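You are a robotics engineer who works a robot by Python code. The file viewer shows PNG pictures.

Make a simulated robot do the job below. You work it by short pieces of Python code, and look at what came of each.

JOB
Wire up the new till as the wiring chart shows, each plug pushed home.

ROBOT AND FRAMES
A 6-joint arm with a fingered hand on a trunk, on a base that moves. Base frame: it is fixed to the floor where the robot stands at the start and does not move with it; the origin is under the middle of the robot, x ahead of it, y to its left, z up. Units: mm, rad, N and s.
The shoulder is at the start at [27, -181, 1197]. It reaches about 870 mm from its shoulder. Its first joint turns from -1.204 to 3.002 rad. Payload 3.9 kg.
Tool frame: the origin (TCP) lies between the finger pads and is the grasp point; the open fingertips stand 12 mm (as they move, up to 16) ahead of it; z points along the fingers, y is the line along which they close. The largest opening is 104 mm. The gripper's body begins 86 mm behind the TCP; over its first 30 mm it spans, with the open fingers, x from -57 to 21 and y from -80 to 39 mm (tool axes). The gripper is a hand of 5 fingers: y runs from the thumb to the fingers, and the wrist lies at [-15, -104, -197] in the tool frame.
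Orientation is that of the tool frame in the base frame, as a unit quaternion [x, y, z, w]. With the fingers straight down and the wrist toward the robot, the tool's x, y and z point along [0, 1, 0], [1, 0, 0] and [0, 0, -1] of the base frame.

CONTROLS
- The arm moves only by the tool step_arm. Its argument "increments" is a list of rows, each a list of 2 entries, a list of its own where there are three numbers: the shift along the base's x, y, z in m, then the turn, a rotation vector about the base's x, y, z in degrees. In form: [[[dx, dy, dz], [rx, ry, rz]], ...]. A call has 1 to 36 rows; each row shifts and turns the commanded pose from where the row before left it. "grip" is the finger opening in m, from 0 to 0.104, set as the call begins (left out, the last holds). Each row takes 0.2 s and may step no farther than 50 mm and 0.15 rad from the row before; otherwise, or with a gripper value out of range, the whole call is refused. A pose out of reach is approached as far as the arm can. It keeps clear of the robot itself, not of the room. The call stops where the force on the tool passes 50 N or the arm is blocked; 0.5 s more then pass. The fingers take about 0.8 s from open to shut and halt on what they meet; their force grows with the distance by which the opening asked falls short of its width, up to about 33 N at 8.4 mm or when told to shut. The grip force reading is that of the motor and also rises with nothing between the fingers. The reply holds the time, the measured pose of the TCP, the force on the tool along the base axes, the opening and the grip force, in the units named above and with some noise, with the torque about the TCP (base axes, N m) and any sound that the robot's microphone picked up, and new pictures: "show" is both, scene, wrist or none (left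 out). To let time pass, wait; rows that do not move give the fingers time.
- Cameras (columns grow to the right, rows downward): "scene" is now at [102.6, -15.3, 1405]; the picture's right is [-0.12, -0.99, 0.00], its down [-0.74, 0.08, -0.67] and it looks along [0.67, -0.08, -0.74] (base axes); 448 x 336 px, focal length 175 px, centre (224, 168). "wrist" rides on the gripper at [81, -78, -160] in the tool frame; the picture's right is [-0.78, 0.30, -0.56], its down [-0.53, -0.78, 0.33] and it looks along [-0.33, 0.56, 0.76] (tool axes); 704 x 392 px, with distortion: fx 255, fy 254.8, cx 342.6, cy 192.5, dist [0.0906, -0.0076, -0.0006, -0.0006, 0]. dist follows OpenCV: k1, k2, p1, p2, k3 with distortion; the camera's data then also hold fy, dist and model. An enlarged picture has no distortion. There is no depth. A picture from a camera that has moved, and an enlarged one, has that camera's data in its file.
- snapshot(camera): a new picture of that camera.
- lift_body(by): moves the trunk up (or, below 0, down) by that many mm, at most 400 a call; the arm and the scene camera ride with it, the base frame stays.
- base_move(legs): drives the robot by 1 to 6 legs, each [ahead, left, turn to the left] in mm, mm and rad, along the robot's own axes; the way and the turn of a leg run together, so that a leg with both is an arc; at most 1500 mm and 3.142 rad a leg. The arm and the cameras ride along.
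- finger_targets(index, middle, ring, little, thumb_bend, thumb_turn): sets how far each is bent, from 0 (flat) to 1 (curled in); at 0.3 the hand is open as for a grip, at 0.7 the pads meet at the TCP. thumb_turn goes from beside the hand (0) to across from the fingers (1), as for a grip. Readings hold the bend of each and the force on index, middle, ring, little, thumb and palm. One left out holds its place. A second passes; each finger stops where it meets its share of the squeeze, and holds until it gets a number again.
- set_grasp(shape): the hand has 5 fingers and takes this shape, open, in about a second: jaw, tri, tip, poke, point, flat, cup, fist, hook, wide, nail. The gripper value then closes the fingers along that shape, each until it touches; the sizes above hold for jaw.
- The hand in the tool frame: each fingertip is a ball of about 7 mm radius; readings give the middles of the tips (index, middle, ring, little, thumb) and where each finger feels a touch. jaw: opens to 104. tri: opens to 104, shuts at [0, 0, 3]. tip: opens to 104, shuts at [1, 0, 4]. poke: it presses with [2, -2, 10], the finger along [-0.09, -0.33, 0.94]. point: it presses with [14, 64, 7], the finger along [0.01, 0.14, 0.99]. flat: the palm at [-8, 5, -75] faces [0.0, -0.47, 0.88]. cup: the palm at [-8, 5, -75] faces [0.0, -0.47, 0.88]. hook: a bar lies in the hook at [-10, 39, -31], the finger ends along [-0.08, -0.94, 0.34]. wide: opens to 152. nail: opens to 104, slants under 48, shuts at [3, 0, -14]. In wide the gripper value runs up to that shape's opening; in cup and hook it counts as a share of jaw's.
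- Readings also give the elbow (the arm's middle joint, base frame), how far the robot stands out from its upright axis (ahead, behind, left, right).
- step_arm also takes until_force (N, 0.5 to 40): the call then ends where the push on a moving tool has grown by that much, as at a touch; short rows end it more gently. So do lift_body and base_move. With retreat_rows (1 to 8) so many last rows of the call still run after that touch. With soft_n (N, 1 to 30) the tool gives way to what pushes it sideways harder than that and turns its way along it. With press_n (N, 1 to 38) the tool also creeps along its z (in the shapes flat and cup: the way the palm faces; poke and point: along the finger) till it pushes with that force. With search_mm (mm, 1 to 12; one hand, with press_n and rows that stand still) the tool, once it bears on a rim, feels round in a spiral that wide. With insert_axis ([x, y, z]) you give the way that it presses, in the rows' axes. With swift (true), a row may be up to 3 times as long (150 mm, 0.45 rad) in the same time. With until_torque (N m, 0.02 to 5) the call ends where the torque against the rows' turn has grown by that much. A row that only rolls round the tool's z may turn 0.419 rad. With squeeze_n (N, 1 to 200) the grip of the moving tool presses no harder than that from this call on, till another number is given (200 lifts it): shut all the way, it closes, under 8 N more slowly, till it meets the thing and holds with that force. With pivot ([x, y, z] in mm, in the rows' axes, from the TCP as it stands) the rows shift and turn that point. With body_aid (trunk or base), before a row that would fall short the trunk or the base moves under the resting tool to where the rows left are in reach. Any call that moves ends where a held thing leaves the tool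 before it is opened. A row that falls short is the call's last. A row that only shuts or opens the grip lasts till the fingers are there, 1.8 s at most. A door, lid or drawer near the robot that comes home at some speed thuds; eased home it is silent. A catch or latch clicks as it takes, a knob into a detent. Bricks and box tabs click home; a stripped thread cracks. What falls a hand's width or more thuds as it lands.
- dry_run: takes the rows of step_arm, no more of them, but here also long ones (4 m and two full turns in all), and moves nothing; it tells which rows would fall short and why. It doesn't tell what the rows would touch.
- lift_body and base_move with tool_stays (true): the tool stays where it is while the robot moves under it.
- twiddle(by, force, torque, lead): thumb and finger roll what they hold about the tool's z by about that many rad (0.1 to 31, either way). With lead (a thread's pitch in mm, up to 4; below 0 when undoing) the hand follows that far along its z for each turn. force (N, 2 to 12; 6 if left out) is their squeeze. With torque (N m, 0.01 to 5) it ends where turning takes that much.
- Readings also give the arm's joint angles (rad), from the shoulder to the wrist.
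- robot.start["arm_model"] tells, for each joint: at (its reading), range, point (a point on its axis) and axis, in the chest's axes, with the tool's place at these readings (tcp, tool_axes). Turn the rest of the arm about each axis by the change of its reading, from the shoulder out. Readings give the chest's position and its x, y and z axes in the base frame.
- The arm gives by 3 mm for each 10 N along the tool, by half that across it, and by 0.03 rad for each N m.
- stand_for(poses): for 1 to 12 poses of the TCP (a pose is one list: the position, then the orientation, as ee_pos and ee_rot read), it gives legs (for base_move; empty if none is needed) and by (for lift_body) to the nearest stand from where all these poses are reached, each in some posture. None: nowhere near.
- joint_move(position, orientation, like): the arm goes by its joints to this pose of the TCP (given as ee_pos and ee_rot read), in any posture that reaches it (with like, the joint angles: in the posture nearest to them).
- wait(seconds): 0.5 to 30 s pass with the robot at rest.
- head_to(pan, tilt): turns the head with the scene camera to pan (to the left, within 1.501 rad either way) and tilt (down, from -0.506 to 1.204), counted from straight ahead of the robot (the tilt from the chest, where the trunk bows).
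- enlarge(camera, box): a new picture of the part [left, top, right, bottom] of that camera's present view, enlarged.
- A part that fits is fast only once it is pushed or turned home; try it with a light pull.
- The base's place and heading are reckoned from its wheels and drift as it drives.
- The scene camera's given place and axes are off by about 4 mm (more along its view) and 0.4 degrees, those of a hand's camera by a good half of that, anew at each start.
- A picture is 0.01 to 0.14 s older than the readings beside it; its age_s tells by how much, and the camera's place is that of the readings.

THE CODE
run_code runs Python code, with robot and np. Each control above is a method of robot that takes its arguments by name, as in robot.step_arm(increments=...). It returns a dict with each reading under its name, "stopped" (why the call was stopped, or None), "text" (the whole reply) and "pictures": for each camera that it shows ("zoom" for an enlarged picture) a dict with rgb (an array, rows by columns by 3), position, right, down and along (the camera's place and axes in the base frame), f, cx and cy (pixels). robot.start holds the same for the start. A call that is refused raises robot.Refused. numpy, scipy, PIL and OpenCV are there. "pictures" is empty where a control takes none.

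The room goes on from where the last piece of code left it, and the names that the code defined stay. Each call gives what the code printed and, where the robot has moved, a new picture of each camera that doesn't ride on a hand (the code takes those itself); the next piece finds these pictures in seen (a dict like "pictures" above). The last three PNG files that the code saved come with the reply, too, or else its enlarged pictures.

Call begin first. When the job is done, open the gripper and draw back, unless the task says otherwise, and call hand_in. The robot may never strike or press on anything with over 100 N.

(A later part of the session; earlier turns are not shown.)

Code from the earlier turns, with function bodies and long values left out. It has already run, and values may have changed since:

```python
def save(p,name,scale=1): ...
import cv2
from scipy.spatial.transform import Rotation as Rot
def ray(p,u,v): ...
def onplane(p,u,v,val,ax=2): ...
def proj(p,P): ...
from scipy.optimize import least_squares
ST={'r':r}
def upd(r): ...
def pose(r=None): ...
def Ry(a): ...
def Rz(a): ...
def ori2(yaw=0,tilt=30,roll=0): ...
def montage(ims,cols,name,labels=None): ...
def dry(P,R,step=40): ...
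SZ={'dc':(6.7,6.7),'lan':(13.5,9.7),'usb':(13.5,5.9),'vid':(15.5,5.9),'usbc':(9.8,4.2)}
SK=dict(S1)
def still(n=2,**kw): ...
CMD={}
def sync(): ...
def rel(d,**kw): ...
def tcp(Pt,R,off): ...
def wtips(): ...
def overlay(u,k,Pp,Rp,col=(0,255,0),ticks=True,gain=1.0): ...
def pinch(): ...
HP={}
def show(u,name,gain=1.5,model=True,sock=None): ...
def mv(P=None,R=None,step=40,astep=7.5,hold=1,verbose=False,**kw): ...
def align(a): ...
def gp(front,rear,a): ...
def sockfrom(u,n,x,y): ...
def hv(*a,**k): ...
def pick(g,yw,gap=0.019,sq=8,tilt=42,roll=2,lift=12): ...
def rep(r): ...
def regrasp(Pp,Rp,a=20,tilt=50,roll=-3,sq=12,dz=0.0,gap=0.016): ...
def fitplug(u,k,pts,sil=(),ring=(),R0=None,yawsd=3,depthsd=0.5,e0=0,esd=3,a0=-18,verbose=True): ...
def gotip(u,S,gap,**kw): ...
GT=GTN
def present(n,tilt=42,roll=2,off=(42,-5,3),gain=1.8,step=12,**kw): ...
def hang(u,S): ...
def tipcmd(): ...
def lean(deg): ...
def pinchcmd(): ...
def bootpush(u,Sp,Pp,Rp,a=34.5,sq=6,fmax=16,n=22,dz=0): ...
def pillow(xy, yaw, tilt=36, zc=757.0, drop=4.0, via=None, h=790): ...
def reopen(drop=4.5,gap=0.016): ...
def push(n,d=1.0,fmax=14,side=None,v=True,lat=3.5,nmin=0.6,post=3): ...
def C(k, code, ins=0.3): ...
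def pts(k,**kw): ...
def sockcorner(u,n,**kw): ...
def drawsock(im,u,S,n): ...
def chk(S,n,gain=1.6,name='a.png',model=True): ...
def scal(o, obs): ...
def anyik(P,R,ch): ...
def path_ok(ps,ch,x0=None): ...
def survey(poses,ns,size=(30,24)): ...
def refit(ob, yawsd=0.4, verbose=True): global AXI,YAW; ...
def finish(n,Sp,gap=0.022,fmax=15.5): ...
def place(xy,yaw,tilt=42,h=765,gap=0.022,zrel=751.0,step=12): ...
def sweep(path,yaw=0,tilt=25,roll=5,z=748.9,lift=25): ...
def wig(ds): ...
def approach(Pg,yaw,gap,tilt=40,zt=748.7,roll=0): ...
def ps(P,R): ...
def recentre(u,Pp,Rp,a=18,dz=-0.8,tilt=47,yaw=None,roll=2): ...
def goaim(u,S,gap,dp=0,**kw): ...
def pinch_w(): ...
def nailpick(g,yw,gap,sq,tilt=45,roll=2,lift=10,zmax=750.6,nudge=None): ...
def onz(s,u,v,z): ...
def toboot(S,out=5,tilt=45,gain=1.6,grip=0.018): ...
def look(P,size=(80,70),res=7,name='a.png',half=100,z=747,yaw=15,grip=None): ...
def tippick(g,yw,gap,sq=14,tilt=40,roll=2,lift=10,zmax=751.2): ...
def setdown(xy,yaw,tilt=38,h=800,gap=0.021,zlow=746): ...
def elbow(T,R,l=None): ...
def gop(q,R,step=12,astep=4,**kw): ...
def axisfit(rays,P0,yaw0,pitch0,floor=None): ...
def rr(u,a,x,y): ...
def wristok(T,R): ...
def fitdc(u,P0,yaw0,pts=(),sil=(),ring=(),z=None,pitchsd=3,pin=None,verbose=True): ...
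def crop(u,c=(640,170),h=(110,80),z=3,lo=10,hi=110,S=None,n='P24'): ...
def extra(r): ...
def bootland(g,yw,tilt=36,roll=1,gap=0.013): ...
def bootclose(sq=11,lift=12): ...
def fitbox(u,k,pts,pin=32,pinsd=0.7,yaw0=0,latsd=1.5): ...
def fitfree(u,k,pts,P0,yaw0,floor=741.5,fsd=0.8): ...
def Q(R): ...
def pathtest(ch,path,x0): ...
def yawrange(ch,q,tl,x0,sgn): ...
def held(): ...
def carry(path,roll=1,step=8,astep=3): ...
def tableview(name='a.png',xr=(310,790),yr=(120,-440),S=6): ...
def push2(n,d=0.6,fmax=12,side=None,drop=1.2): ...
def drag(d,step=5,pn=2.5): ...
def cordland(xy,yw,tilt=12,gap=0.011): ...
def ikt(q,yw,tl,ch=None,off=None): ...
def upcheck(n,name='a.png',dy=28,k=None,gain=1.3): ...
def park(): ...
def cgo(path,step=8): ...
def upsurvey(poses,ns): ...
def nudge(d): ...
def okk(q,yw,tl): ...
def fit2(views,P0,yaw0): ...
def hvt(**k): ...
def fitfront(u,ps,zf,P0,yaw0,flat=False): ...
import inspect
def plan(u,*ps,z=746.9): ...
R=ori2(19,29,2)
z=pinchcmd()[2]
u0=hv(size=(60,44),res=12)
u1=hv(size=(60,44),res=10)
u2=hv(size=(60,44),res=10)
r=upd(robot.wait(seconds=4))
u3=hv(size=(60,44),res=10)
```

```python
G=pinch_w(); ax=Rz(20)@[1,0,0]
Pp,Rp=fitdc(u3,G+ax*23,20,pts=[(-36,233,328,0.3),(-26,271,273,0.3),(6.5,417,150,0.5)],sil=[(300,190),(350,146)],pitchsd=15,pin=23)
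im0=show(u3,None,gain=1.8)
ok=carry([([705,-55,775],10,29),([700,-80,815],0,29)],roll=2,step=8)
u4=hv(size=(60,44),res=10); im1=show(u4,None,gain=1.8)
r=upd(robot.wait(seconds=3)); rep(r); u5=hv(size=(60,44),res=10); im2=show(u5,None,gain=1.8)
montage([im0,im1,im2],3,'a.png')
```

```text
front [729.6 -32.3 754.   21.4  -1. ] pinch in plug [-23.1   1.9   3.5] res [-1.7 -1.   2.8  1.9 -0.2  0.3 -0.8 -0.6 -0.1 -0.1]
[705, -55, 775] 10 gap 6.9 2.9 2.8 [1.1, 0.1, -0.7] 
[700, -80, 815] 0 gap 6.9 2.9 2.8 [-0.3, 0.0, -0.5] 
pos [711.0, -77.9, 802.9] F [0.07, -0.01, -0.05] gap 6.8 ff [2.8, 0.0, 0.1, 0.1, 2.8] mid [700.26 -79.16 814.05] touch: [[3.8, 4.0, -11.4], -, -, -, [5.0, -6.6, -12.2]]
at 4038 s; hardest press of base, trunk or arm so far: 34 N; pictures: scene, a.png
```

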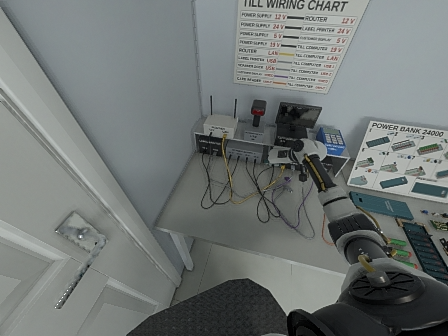

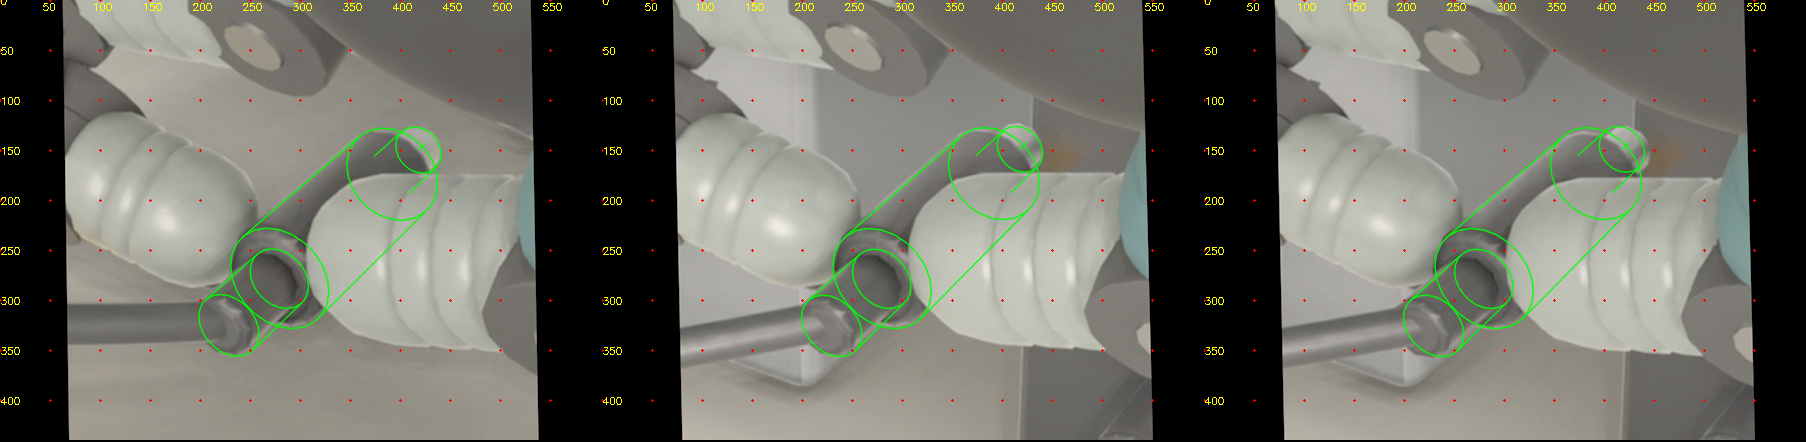

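```python
ok=carry([([700,-95,860],-3,29),([712,-100,895],-4,29)],roll=2,step=10)
u4=hv(size=(70,50),res=14,at=pinch_w()+[22,0,0]); im=show(u4,None,gain=1.6,sock='D5'); save(dict(rgb=im),'a.png'); rep(ST['r'])
```

```text
[700, -95, 860] -3 gap 6.8 2.8 2.8 [0.1, 0.2, 1.3] 
[712, -100, 895] -4 gap 6.8 2.8 2.7 [0.6, 0.4, -0.7] 
pos [721.4, -99.7, 883.1] F [0.13, -0.16, -0.17] gap 6.8 ff [2.8, 0.1, 0.0, 0.0, 2.7] mid [ 710.59 -100.11  894.25] touch: [[3.8, 4.2, -11.0], -, -, -, [3.2, -6.3, -12.6]]
at 4041 s; hardest press of base, trunk or arm so far: 34 N; pictures: scene, a.png
```

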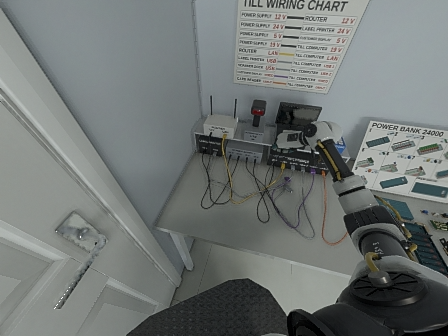

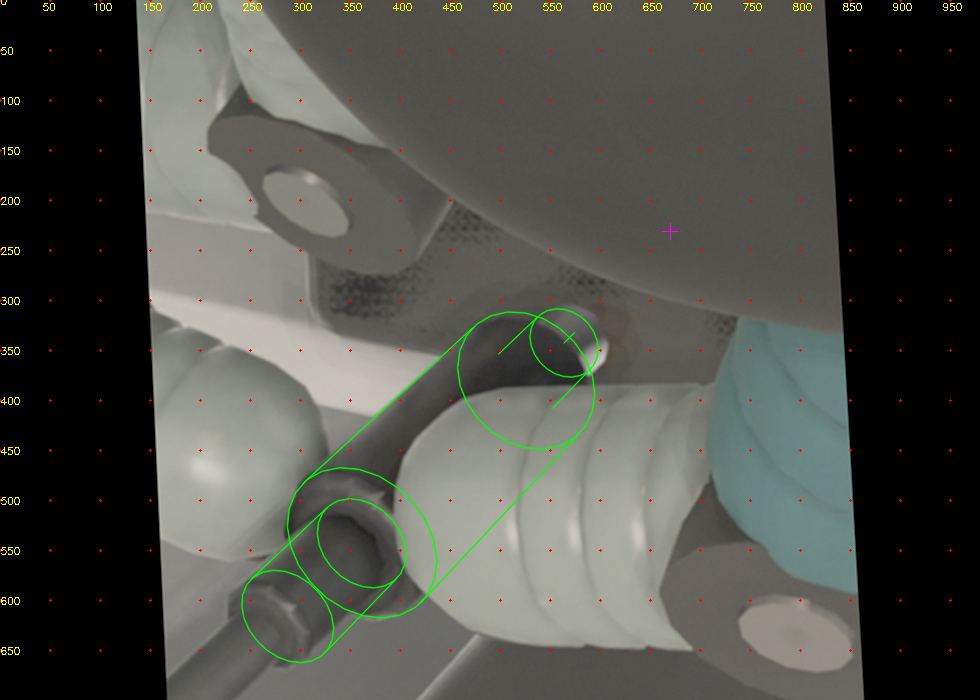

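```python
G=pinch_w(); ax=Rz(-3)@[1,0,0]
Pp,Rp=fitdc(u4,G+ax*23,-3,pts=[(-36,271,614,0.3),(-26,340,541,0.5),(6.8,573,340,0.3)],sil=[(400,398),(470,333)],pitchsd=15,pin=23)
im0=show(u4,None,gain=1.6)
r=rel([10,0,9],step=4); u5=hv(size=(70,50),res=14,at=pinch_w()+[22,0,0]); im=show(u5,None,gain=1.9,sock='D5'); montage([im0,im],2,'a.png'); rep(ST['r'])
```

```text
front [ 733.6 -103.2  892.2   -4.3    0.2] pinch in plug [-23.1   1.7   3. ] res [-0.4  0.3  1.5  0.2  0.2  0.5 -1.1  0.  -0.1  0. ]
pos [730.8, -98.7, 892.0] F [0.22, -0.02, -0.29] gap 6.8 ff [2.8, 0.0, 0.0, 0.1, 2.6] mid [719.96 -99.12 903.12] touch: [[2.6, 3.8, -10.9], -, -, -, [2.8, -6.4, -12.5]]
at 4043 s; hardest press of base, trunk or arm so far: 34 N; pictures: scene, a.png
```

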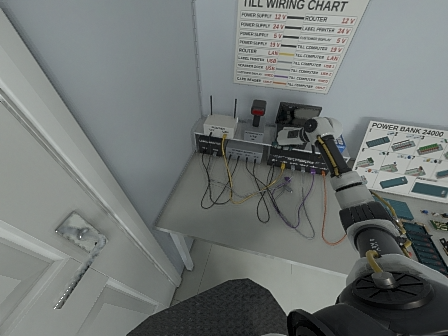

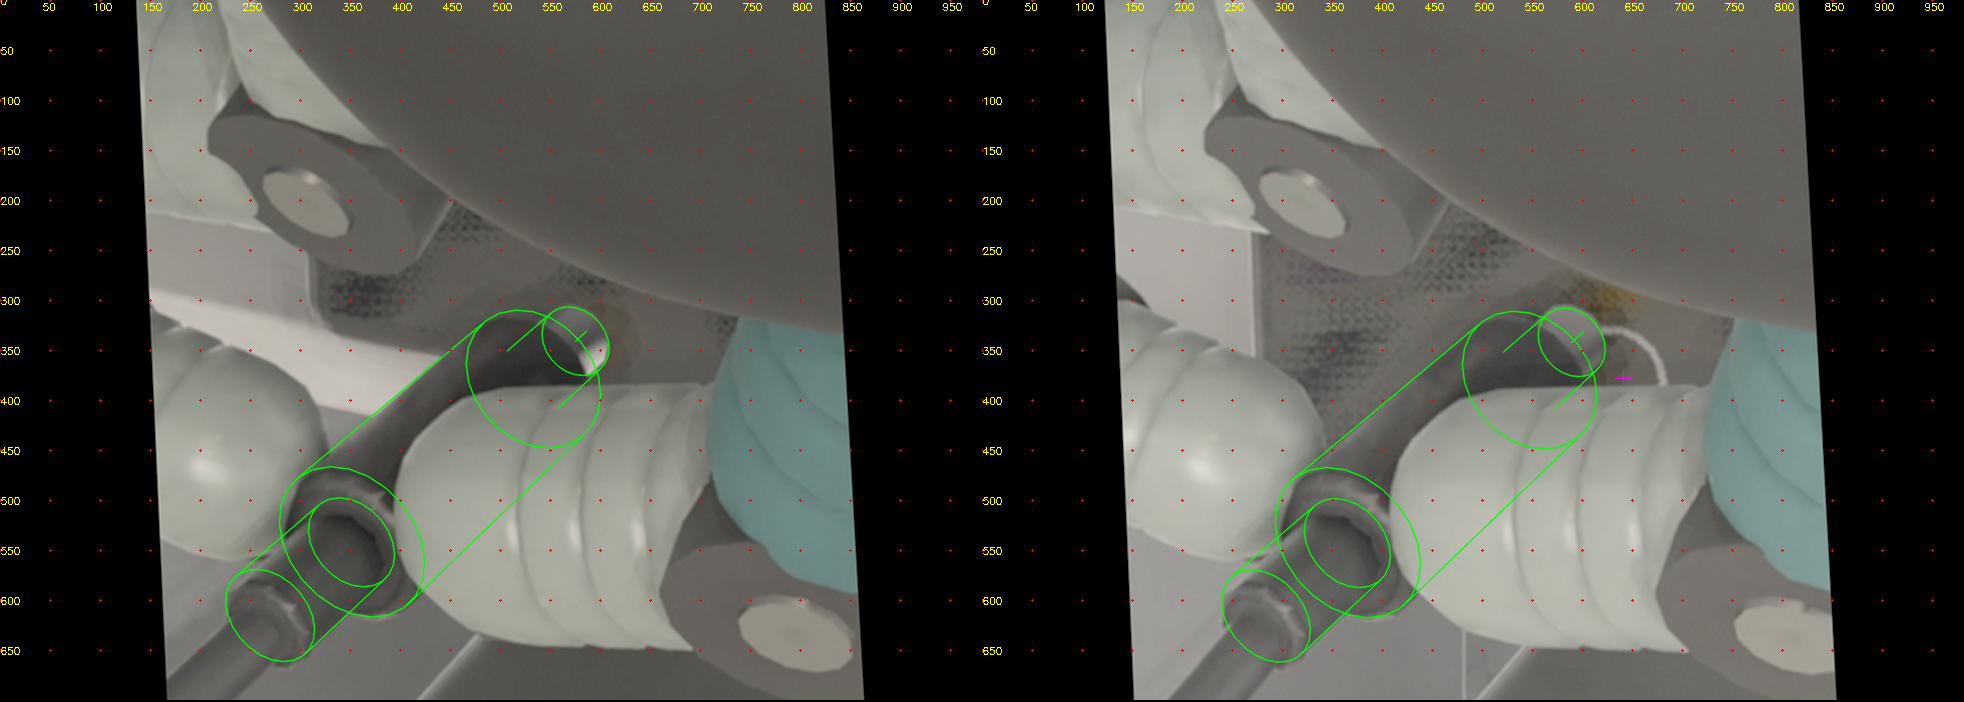

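```python
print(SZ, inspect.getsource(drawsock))
im=crop(u5,c=(630,360),h=(90,70),z=5,lo=20,hi=190,S=SK['D5'],n='D5'); save(dict(rgb=im),'a.png')
```

```text
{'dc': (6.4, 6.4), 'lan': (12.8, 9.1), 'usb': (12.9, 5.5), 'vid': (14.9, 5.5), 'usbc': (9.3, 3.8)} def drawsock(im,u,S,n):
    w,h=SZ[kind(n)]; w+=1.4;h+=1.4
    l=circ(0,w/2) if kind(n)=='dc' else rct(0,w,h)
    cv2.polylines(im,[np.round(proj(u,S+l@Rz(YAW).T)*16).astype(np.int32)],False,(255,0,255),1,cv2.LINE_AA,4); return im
at 4043 s; hardest press of base, trunk or arm so far: 34 N; pictures: a.png
```

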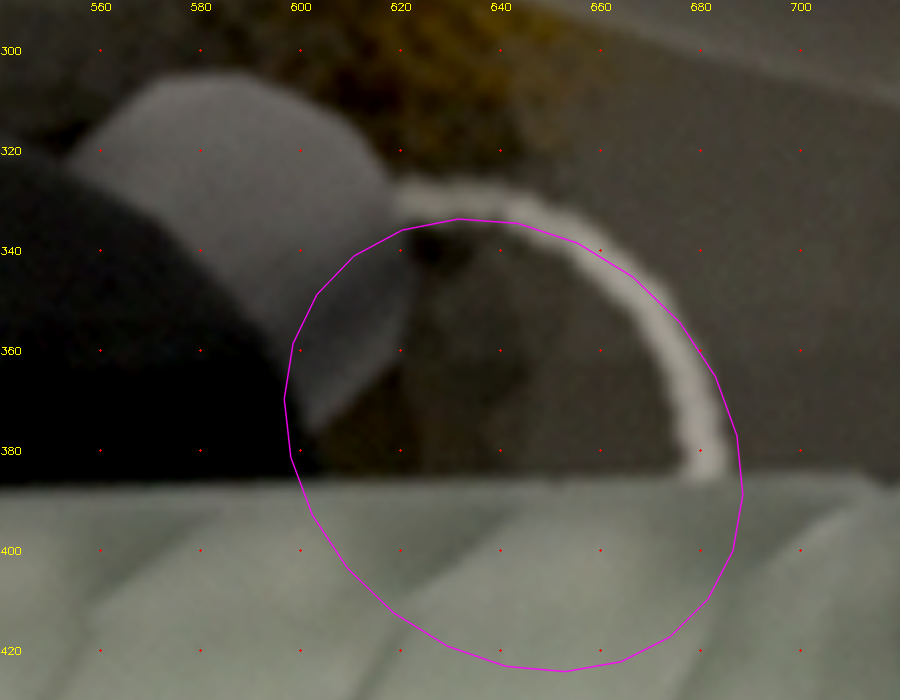

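```python
c=proj(u5,SK['D5'])[0]; S=sockfrom(u5,'D5',c[0]-6,c[1]-4); print(c,S,S-SK['D5'])
r=goaim(u5,S,3.0); rep(r); u6=hv(size=(70,50),res=14,at=pinch_w()+[22,0,0]); P,R=u6['tool']; print('tip',P+R@(HP['P']+HP['R']@[9,0,0]),Rot.from_matrix(R@HP['R']).as_euler('ZYX',degrees=True))
im=drawsock(show(u6,None,gain=1.7),u6,S,'D5'); save(dict(rgb=im),'a.png')
```

```text
[641.9  378.83] [ 762.28 -102.93  892.35] [0.   0.51 0.25]
pos [737.6, -99.0, 883.2] F [-0.2, -0.4, -0.8] gap 6.8 ff [2.7, 0.1, 0.0, 0.0, 2.8] mid [726.86 -99.96 894.38] touch: [[3.0, 4.6, -11.2], -, -, -, [3.0, -6.0, -11.5]] 
tip [ 759.23 -102.97  892.18] [-1.91  0.16  0.1 ]
at 4045 s; hardest press of base, trunk or arm so far: 34 N; pictures: scene, a.png
```

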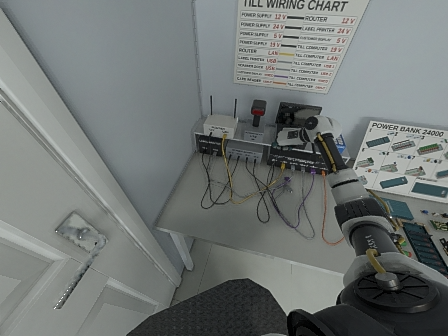

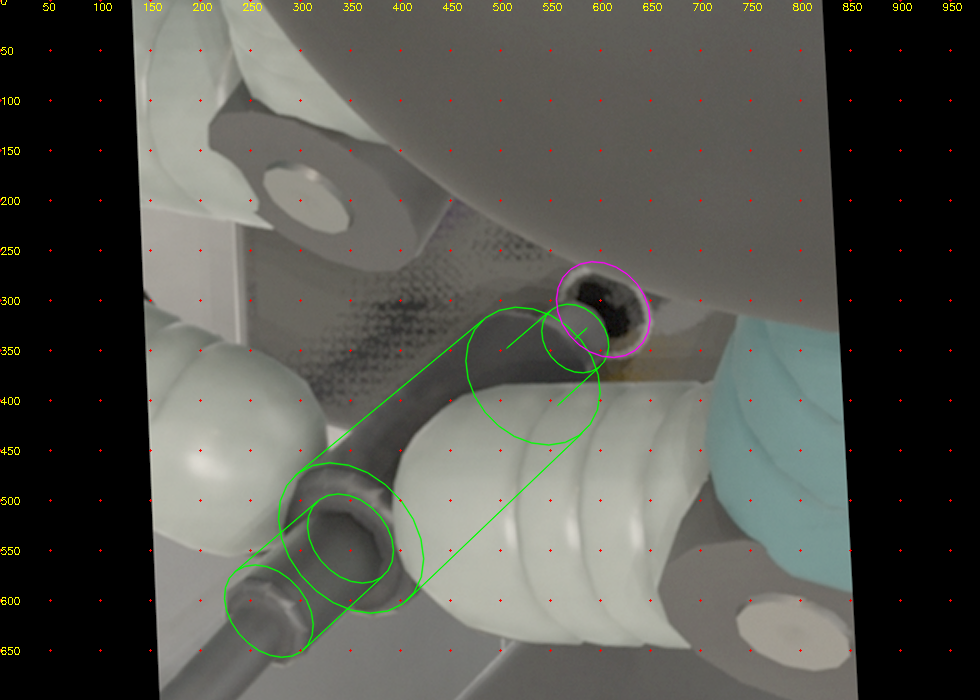

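```python
sn=push(9,d=0.9,fmax=3.5); u7=hv(size=(70,50),res=14,at=pinch_w()+[22,0,0]); P,R=u7['tool']; print('tip',P+R@(HP['P']+HP['R']@[9,0,0]))
im=drawsock(show(u7,None,gain=1.7),u7,S,'D5'); save(dict(rgb=im),'a.png'); rep(ST['r'])
```

```text
1: x738 F(0.1 0.3 -0.6) N3/3 | 2: x739 F(-0.1 -0.3 0.1) N2/2 | 3: x740 F(0.5 -0.1 -0.4) N2/2 | 4: x742 F(-0.1 -0.0 -0.3) N2/2 | 5: x742 F(-0.1 0.2 -0.2) N2/2 | 6: x744 F(-0.3 -0.2 -0.4) N2/2 | 7: x744 F(-0.3 -0.1 -0.2) N2/3 | 8: x744 F(-0.4 -0.2 -0.1) N3/3 | 9: x744 F(-0.3 -0.0 -0.2) N3/3
tip [ 766.67 -102.97  891.73]
pos [744.2, -99.5, 882.5] F [-0.58, 0.39, 0.41] gap 7.0 ff [2.7, 0.1, 0.2, 0.0, 2.7] mid [ 734.56 -101.08  893.53] touch: [[-2.0, 3.7, -8.1], -, -, -, [-1.1, -6.8, -8.1]]
at 4053 s; hardest press of base, trunk or arm so far: 34 N; pictures: scene, a.png
```

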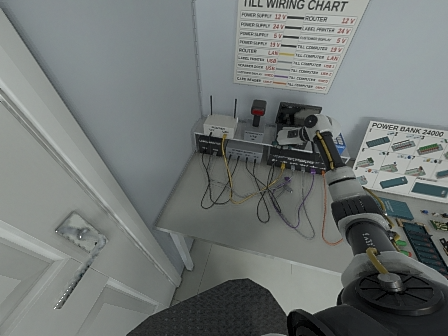

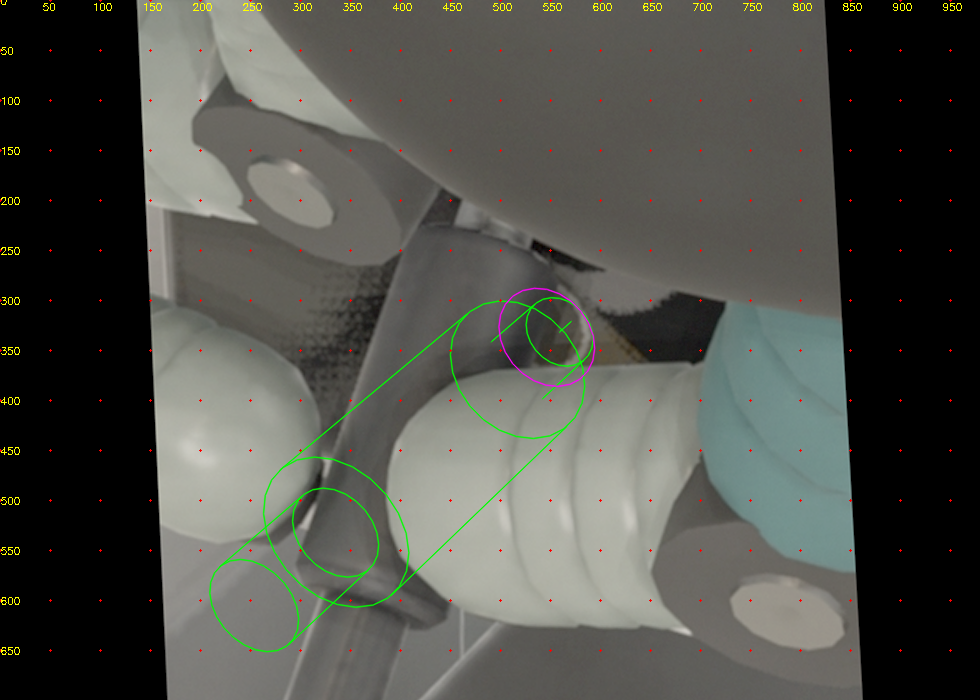

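```python
G=pinch_w()
r=rel([-14,0,0],step=3); rep(r); u8=hv(size=(90,70),res=9,at=pinch_w()+[10,0,0]); im=show(u8,None,gain=1.7,model=False); save(dict(rgb=im),'a.png')
sb=tableview('b.png',xr=(440,790),yr=(100,-260))
```

```text
pos [732.2, -100.5, 883.1] F [-0.3, -0.7, -0.5] gap 7.0 ff [2.7, 0.1, 0.1, 0.0, 2.7] mid [ 722.58 -102.05  894.16] touch: [[-1.0, 4.4, -7.9], -, -, -, [-1.6, -6.6, -8.1]]
at 4055 s; hardest press of base, trunk or arm so far: 34 N; pictures: scene, a.png, b.png
```

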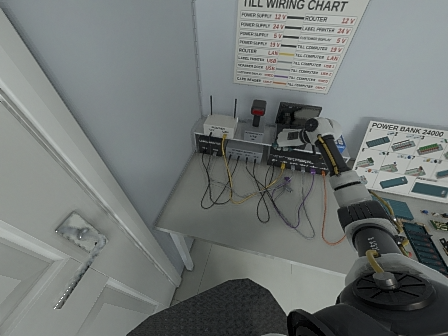

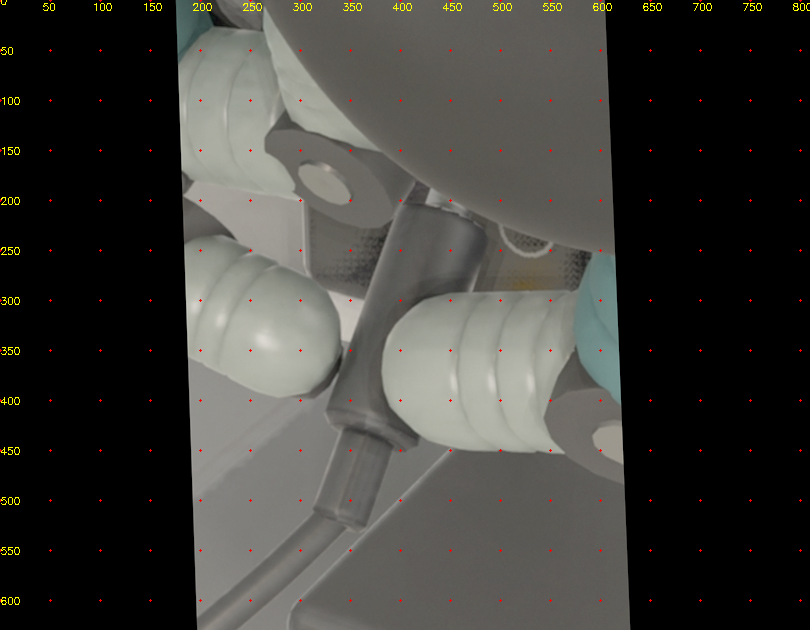

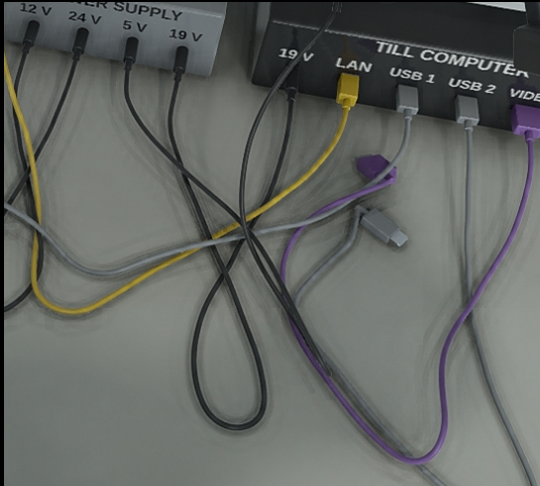

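```python
def fitdc2(u,pts=(),sil=(),lat=1.0,latsd=0.5,yawsd=3,p0=0,pin=None,yaw_rel=0):
    P,R=u['tool']; G=P+R@u['mid']; yh=np.degrees(np.arctan2(-R[0,1],R[1,1]))
    P0=G+Rz(yh)@Ry(-p0)@[23,0,-3]; sc=u['f']/np.linalg.norm(P0-u['position'])
    def get(v): return v[:3],Rz(v[3])@Ry(-v[4])
    def f(v):
        Pp,Rp=get(v); e=[]
        for a,x,y,sd in pts: e+=list((proj(u,Pp+Rp[:,0]*a)[0]-[x,y])/sc/sd)
        for x,y in sil:
            o,dd=ray(u,x,y); n=np.cross(dd,Rp[:,0]); n/=np.linalg.norm(n); e.append((abs((o-Pp)@n)-5.4)/0.2)
        loc=Rp.T@(G-Pp); e+=[(loc[1]-lat)/latsd,(v[3]-yh-yaw_rel)/yawsd]
        if pin is not None: e.append((loc[0]+pin)/0.5)
        return np.array(e)
    s=least_squares(f,np.r_[P0,yh,p0]); Pp,Rp=get(s.x)
    print('front',s.x.round(1),'hand yaw',round(yh,1),'pinch in plug',(Rp.T@(G-Pp)).round(1),'res',s.fun.round(1)); return Pp,Rp
Pp,Rp=fitdc2(u8,pts=[(-36,339,520,0.3),(-26,372,431,0.3),(0,444,216,0.3)],sil=[(328,405),(396,207),(485,240),(417,437)],p0=35,latsd=3,yawsd=10)
save(dict(rgb=overlay(u8,'dc',Pp,Rp,gain=1.7)),'a.png')
print('tip in u7', (lambda P,R,P8,R8: P+R@R8.T@(Pp+Rp[:,0]*9-P8))(*u7['tool'],*u8['tool']))
print(onplane(u0,463,162,746.9), onplane(u0,428,198,746.9))
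```

```text
front [ 742.4 -102.   902.2   -2.1   48.6] hand yaw -1.7 pinch in plug [-18.7  -0.6  10. ] res [ 0.3 -0.7 -1.1  0.5 -0.3 -0.1 -0.4 -0.  -0.2 -1.  -0.5 -0. ]
tip in u7 [ 761.67 -101.31  908.88]
[733.62 -26.92 746.9 ] [726.18 -30.18 746.9 ]
at 4055 s; hardest press of base, trunk or arm so far: 34 N; pictures: a.png
```

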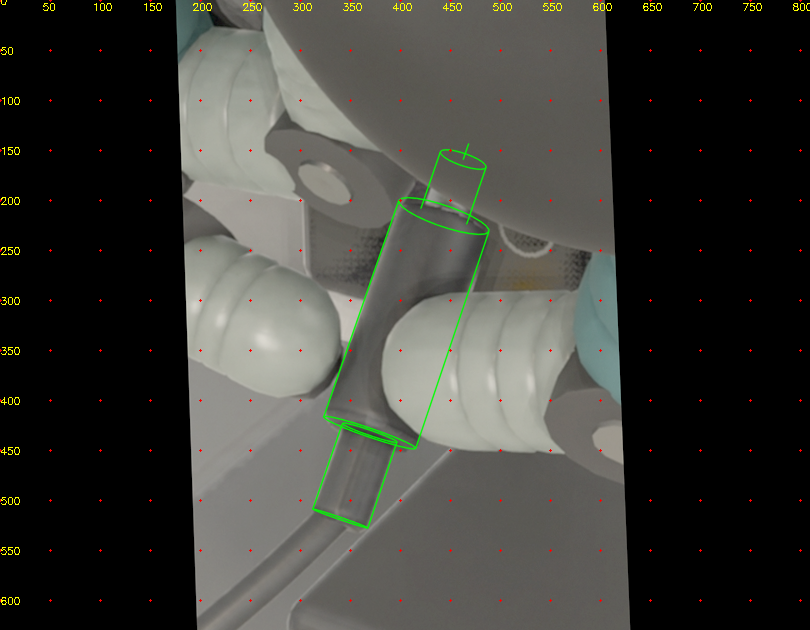

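```python
ok=carry([([700,-85,860],-3,30),([690,-52,800],-3,31),([695,-50,772],-3,31)],roll=2,step=10)
u=hv(size=(80,60),res=8); ims=[show(u,None,model=False,gain=1.7)]
if ok:
    R=ori2(-3,31,2); r=mv(tcp([697,-50,757],R,GT),R,step=3,until_force=2); rep(r); ims.append(show(hv(size=(80,60),res=8),None,model=False,gain=1.7))
    r=mv(tcp([699,-50,747],R,GT),R,step=2,until_force=2); rep(r); u=hv(size=(80,60),res=8); ims.append(show(u,None,model=False,gain=1.7))
montage(ims,3,'a.png')
```

```text
[700, -85, 860] -3 gap 7.1 2.9 2.9 [-0.2, 0.3, -0.3] 
[690, -52, 800] -3 gap 7.1 2.8 3.0 [0.2, -0.4, 0.5] 
[695, -50, 772] -3 gap 7.1 2.8 3.0 [-0.1, 0.6, -1.1] 
pos [707.9, -48.6, 746.1] F [0.2, 0.7, 1.2] gap 7.4 ff [2.6, 0.0, 0.1, 0.1, 2.9] mid [697.68 -50.32 757.5 ] touch: [[-0.3, 4.0, -8.1], -, -, -, [-0.3, -5.8, -9.0]] 
pos [708.2, -48.7, 742.0] F [-0.6, 1.5, 0.9] gap 5.9 ff [3.7, 0.0, 0.0, 0.0, 3.6] mid [697.98 -50.42 753.4 ] touch: [[3.2, 3.9, -8.7], -, -, -, [2.8, -5.6, -8.0]] ["stopped in row 5: the force on the tool changed by as much as was asked; the commanded pose now lies on the row's line, as far along as the tool got"]
at 4064 s; hardest press of base, trunk or arm so far: 34 N; pictures: scene, a.png
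```

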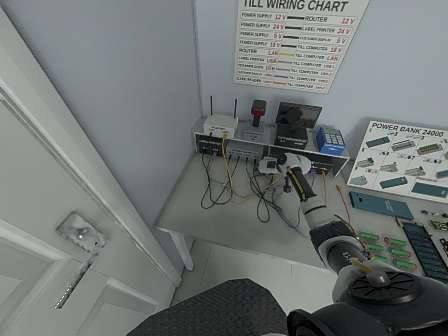

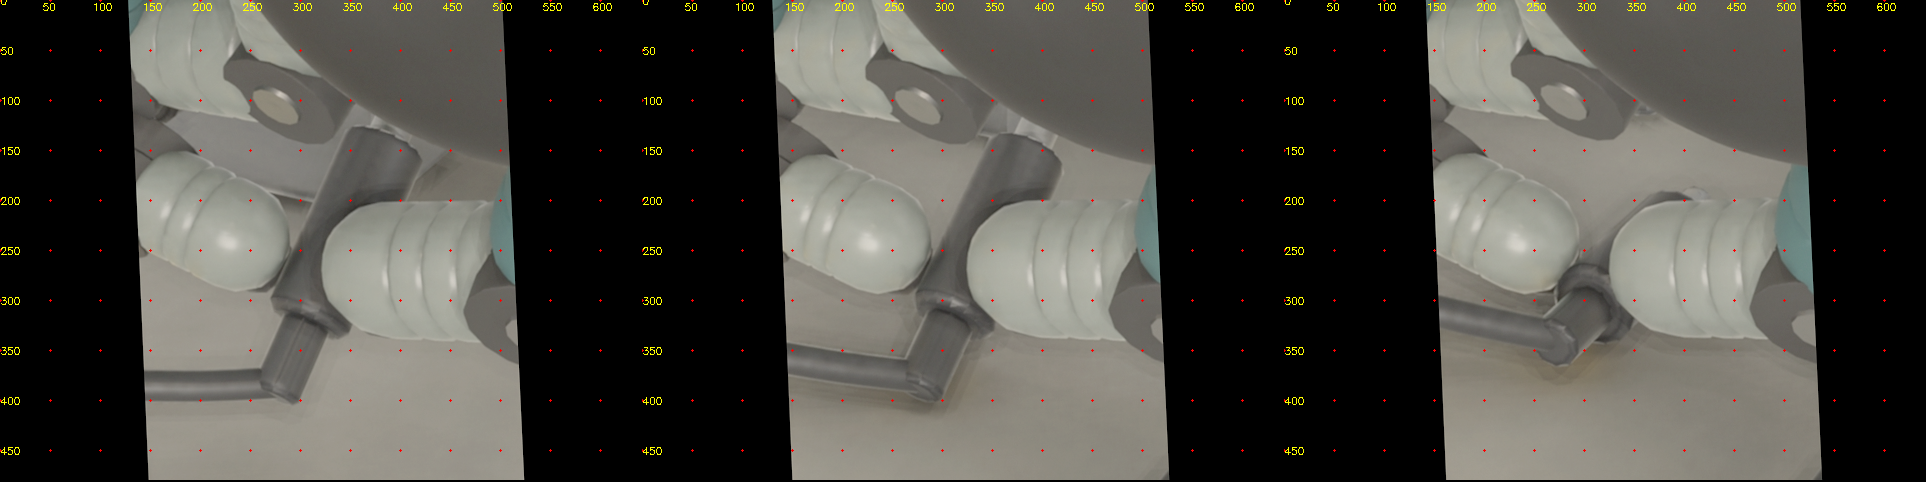

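```python
r=still(5,grip=0.013); sync()
R=ori2(-3,34,1); G=pinchcmd()
r=mv(tcp([G[0]-3.5,G[1],752],R,GT),R,step=2,astep=1.5)
r=still(6,press_n=3,insert_axis=[0,0,-1]); rep(r); sync(); u=hvt(); show(u,'a.png',model=False,gain=1.7)
```

```text
pos [706.0, -48.0, 737.2] F [0.2, 0.35, 1.86] gap 12.5 ff [2.4, 0.0, 0.0, 0.0, 1.5] mid [696.22 -47.88 747.25] touch: [[8.0, 9.3, -6.6], -, -, -, [8.1, -9.0, -7.7]]
at 4069 s; hardest press of base, trunk or arm so far: 34 N; pictures: scene, a.png
```

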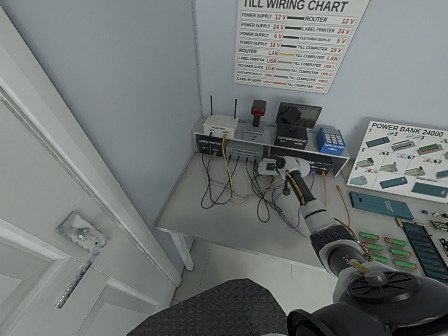

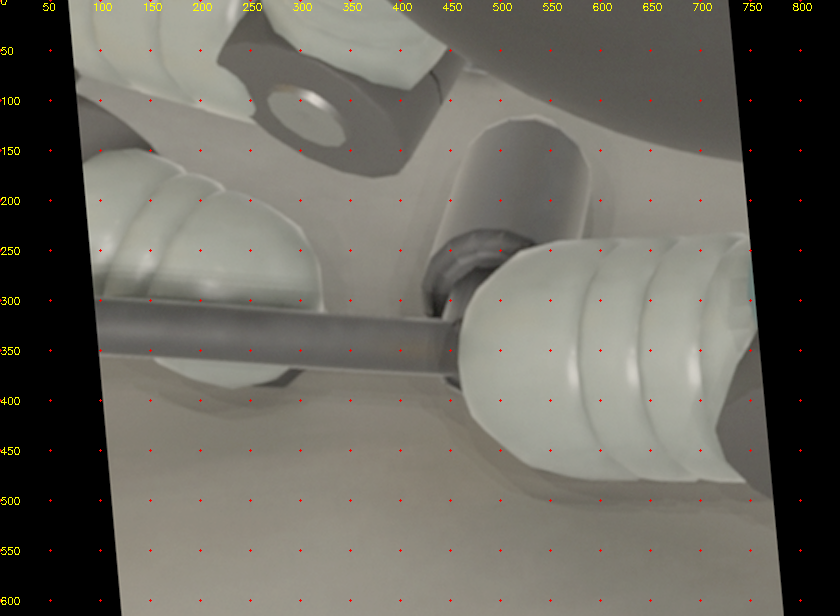

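```python
X=plan(u,(472,350),(492,294),(526,180)); print(pinch_w(), wtips())
Xr=plan(u,(372,385)); P,R=u['tool']; print('ref boot end rel pinch (hand frame)',Rz(3)@(Xr[0]-pinch_w()))
```

```text
[[696.4, -54.8, 746.9], [705.7, -52.2, 746.9], [727.4, -45.6, 746.9]] yaw 16.5 len 32.3
[696.12 -47.97 747.28] (array([696.67, -34.38, 747.05]), array([695.57, -61.57, 747.5 ]))
[[688.5, -50.9, 746.9]] yaw 0.0 len 0.0
ref boot end rel pinch (hand frame) [-7.43 -3.32 -0.38]
at 4069 s; hardest press of base, trunk or arm so far: 34 N; pictures: none, as the robot has not moved
```

```python
def shoulder_to(be,yw,tilt=34,off=(7.43,3.32),z=750.0):
    R=ori2(yw,tilt,1); g=np.r_[be[:2],0]+Rz(yw)@[off[0],off[1],0]; g[2]=z
    T=tcp(g,R,R.T@(pinch_w()-pose()[0]) if False else pinch()); print(dry(T,R),elbow(T,R),wristok(T,R))
    P,Rm=pose(); rel([0,0,2.5],step=1.3); mv(T,R,step=2,astep=2)
    r=still(7,press_n=3,insert_axis=[0,0,-1]); rep(r); sync(); u=hvt(); im=show(u,None,model=False,gain=1.7)
    cv2.drawMarker(im,(372,385),(255,0,255),cv2.MARKER_CROSS,16); save(dict(rgb=im),'a.png'); return u
u=shoulder_to(X[0],14)
```

```text
every row is in reach (1.0, 971) (np.True_, array([ 644., -175.,  910.]), 116)
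pos [711.0, -46.1, 738.7] F [-1.71, 0.54, 2.72] gap 15.2 ff [2.4, 0.1, 0.1, 0.0, 0.0] mid [700.39 -49.59 750.  ] touch: [[7.2, 9.1, -7.0], -, -, -, -]
at 4074 s; hardest press of base, trunk or arm so far: 34 N; pictures: scene, a.png
```

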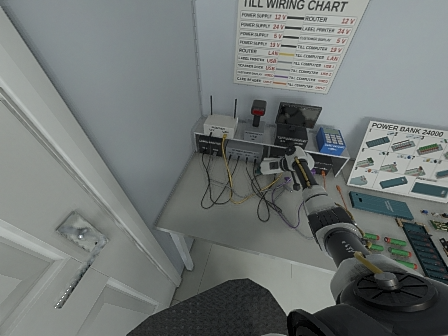

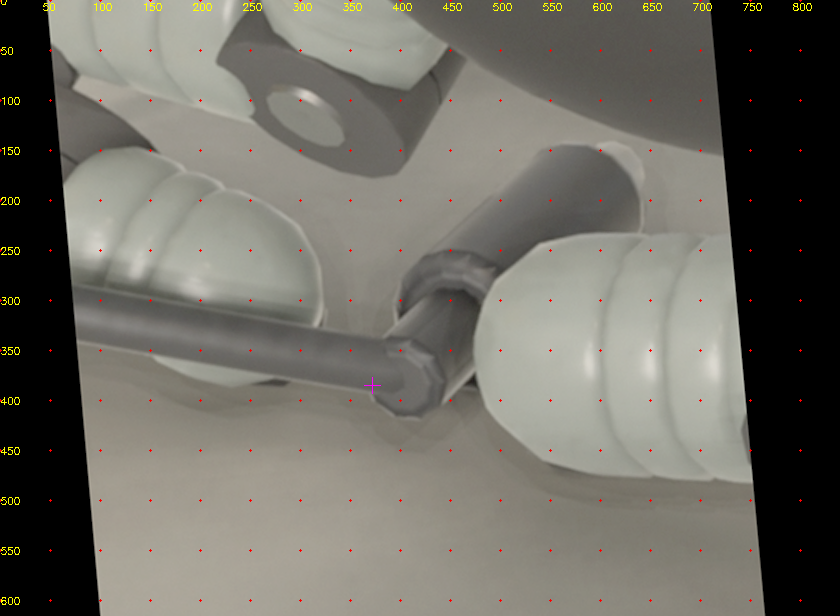

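```python
def relb(u,x,y):
    P,R=u['tool']; yh=np.degrees(np.arctan2(-R[0,1],R[1,1])); X=onplane(u,x,y,746.9); G=P+R@u['mid']; d=Rz(-yh)@(X-G); print('hand yaw',round(yh,1),'boot end rel pinch',d.round(1)); return d,yh
X=plan(u,(407,378),(457,312),(575,205)); d,yh=relb(u,407,378)
sh=Rz(yh)@np.array([d[0]+7.43,d[1]+3.32,0]); print(sh)
rel([0,0,1.5],step=1); rel(sh,step=1.5,grip=0.013); r=still(8,press_n=3,insert_axis=[0,0,-1]); rep(r); sync(); u=hvt(); im=show(u,None,model=False,gain=1.7)
cv2.drawMarker(im,(372,385),(255,0,255),cv2.MARKER_CROSS,16); save(dict(rgb=im),'a.png')
```

```text
[[698.3, -54.8, 746.9], [708.8, -50.2, 746.9], [730.5, -43.8, 746.9]] yaw 18.8 len 34.0
hand yaw 13.8 boot end rel pinch [-3.8 -2.7 -2.5]
[3.34 1.45 0.  ]
pos [713.6, -46.7, 738.8] F [-3.27, 0.65, 3.56] gap 19.0 ff [3.9, 0.0, 0.0, 0.0, 0.0] mid [703.55 -52.24 749.55] touch: [[6.7, 10.0, -7.0], -, -, -, -]
at 4080 s; hardest press of base, trunk or arm so far: 34 N; pictures: scene, a.png
```

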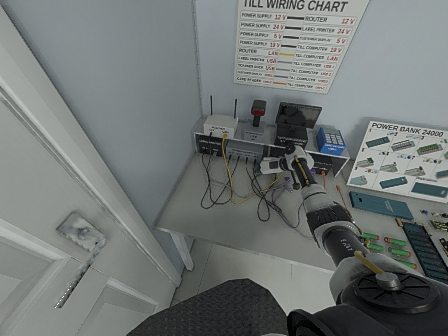

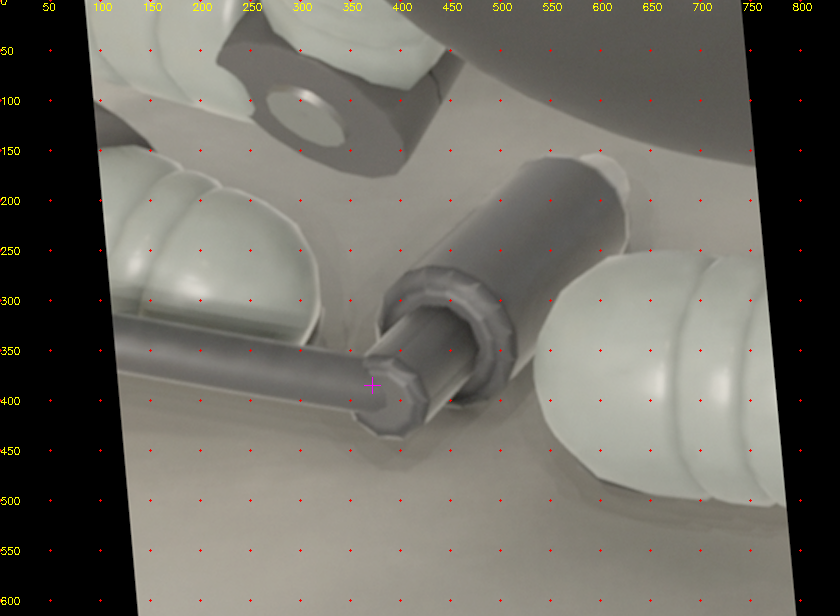

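```python
print(wtips(), Rot.from_matrix(pose()[1]@ori2(14,34,1).T).as_rotvec(degrees=True))
rel([0,0,4],step=1.5); r=still(4,grip=0.019); r=still(5,grip=0.013); rep(r); print(wtips())
R=ori2(16,34,2); G=pinchcmd(); mv(tcp(G,R,GT),R,step=2,astep=1)
r=still(9,press_n=3,insert_axis=[0,0,-1]); rep(r); print(wtips()); sync(); u=hvt(); im=show(u,None,model=False,gain=1.7)
cv2.drawMarker(im,(372,385),(255,0,255),cv2.MARKER_CROSS,16); save(dict(rgb=im),'a.png')
```

```text
(array([700.21, -35.96, 749.75]), array([707.73, -69.88, 751.38])) [ 0.1   0.05 -0.33]
pos [714.6, -46.9, 739.5] F [-0.76, 0.32, 0.41] gap 13.1 ff [0.0, 0.0, 0.0, 0.0, 0.1] mid [705.52 -49.55 749.9 ]  
(array([702.16, -35.53, 749.02]), array([708.89, -63.57, 750.77]))
pos [715.8, -45.9, 738.5] F [-1.1, 0.32, 2.29] gap 12.8 ff [0.8, 0.0, 0.1, 0.1, 1.3] mid [706.93 -48.98 749.12] touch: [[7.4, 9.3, -5.8], -, -, -, [8.2, -9.7, -7.7]] 
(array([702.97, -35.15, 748.24]), array([710.88, -62.82, 750.  ]))
at 4090 s; hardest press of base, trunk or arm so far: 34 N; pictures: scene, a.png
```

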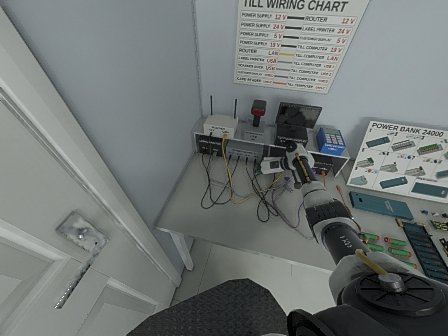

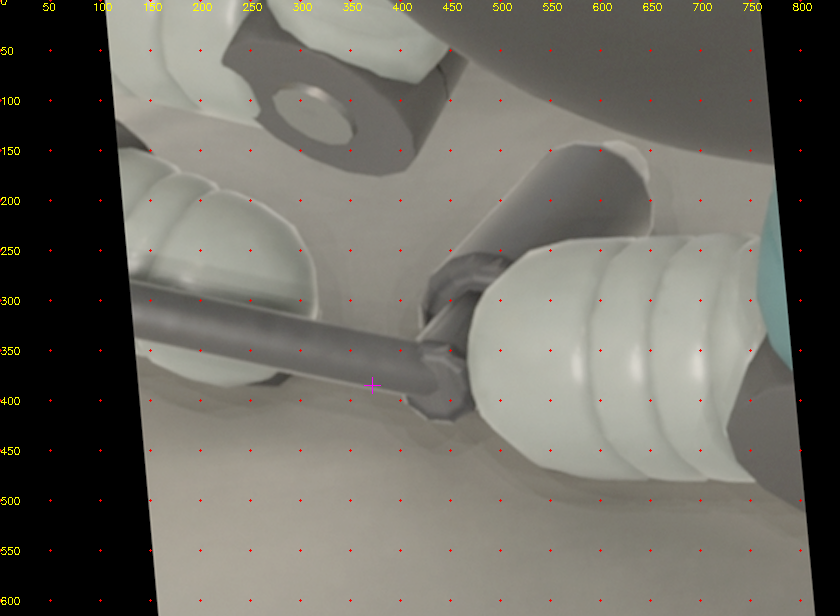

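```python
X=plan(u,(440,381),(485,315),(590,202)); d,yh=relb(u,440,381)
sh=Rz(yh)@np.array([d[0]+7.43,d[1]+3.32,0]); print(sh)
rel([0,0,2.0],step=1); rel(sh,step=1.5); r=still(8,press_n=3,insert_axis=[0,0,-1]); rep(r); sync(); u=hvt(); im=show(u,None,model=False,gain=1.7)
cv2.drawMarker(im,(372,385),(255,0,255),cv2.MARKER_CROSS,16); save(dict(rgb=im),'a.png')
```

```text
[[703.7, -55.4, 746.9], [713.8, -50.2, 746.9], [735.4, -41.6, 746.9]] yaw 23.5 len 34.6
hand yaw 16.2 boot end rel pinch [-2.9 -5.8 -2.6]
[ 5.04 -1.1   0.  ]
pos [718.2, -47.0, 736.5] F [-3.47, 1.05, 2.6] gap 16.6 ff [3.0, 0.0, 0.0, 0.0, 0.0] mid [708.57 -50.77 747.75] touch: [[6.6, 9.5, -7.0], -, -, -, -]
at 4095 s; hardest press of base, trunk or arm so far: 34 N; pictures: scene, a.png
```

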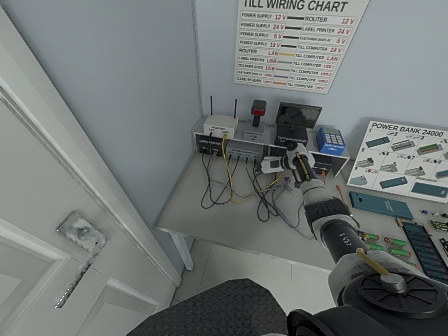

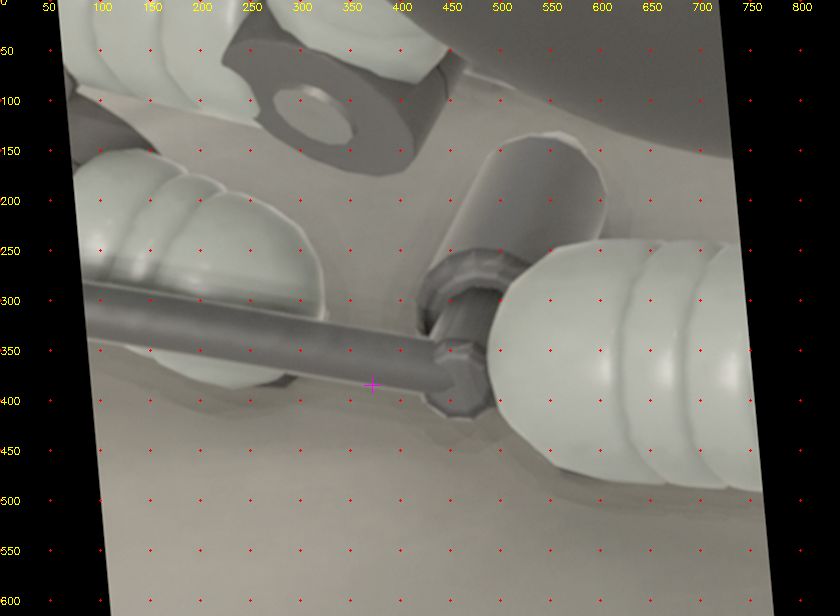

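```python
X=plan(u,(460,379),(488,312),(540,193))
r=still(3,grip=0.02); rel([0,0,14],step=3)
u=hv(size=(70,56),res=12,at=np.array([718,-48,747.])); show(u,'a.png',model=False,gain=1.8)
```

```text
[[706.7, -59.4, 746.9], [716.0, -53.4, 746.9], [735.7, -40.9, 746.9]] yaw 32.5 len 34.4
at 4098 s; hardest press of base, trunk or arm so far: 34 N; pictures: scene, a.png
```

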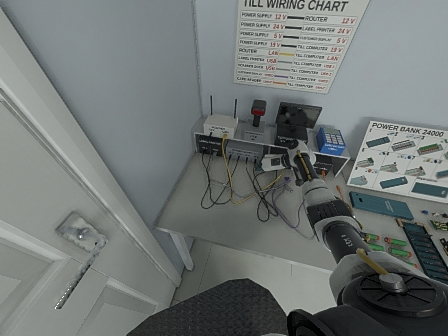

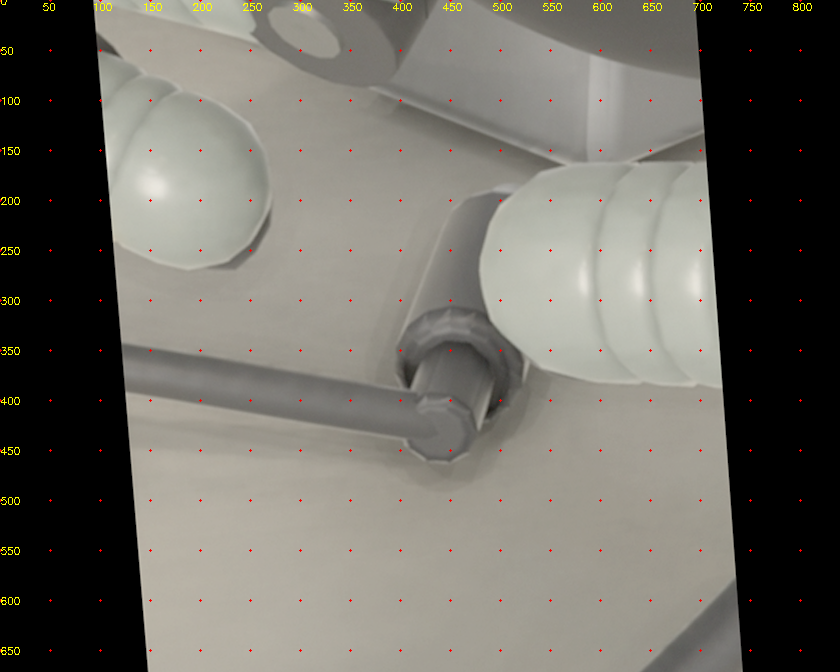

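```python
X=plan(u,(440,428),(462,367),(505,247)); Y=plan(u,(125,366),(420,415),z=747)
g=X[1]+(X[2]-X[1])/np.linalg.norm(X[2]-X[1])*6; print(g)
for yw,tl in ((30,25),(25,25),(20,25),(20,30),(15,30),(25,30)):
    R=ori2(yw,tl,2); T=tcp([g[0],g[1],749.5],R,GT); print(yw,tl,dry(T,R)[:40],elbow(T,R),wristok(T,R))
```

```text
[[708.0, -59.8, 746.9], [716.5, -54.2, 746.9], [736.0, -41.5, 746.9]] yaw 33.2 len 33.5
[[697.6, -34.4, 747.0], [708.3, -57.4, 747.0]] yaw -65.0 len 25.3
[721.52 -50.93 746.9 ]
30 25 would fall short: row 2, 3 (row 2: the a (-1, 0) (np.False_, array([ 723., -176.,  919.]), 36)
25 25 would fall short: row 2 (row 2: the arm  (-1, 0) (np.False_, array([ 712., -175.,  919.]), 47)
20 25 would fall short: row 2 (row 2: the arm  (-1, 0) (np.False_, array([ 702., -174.,  919.]), 58)
20 30 would fall short: row 1 (row 1: the arm  (-1, 0) (np.True_, array([ 688., -179.,  913.]), 72)
15 30 every row is in reach (0.55, 1022) (np.True_, array([ 677., -176.,  913.]), 83)
25 30 would fall short: row 2 (row 2: the arm  (-1, 0) (np.False_, array([ 699., -181.,  913.]), 60)
at 4098 s; hardest press of base, trunk or arm so far: 34 N; pictures: scene
```

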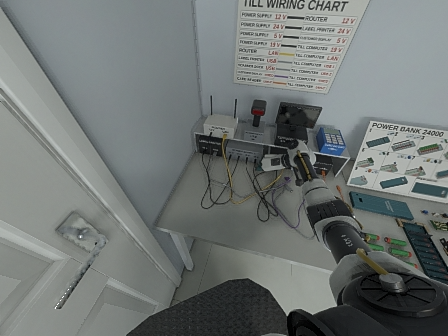

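```python
mv(tcp([690,-60,830],CMD['R'],GT),step=15); park(); sb=tableview('a.png',xr=(400,790),yr=(120,-300))
```

```text
at 4105 s; hardest press of base, trunk or arm so far: 34 N; pictures: scene, a.png
```

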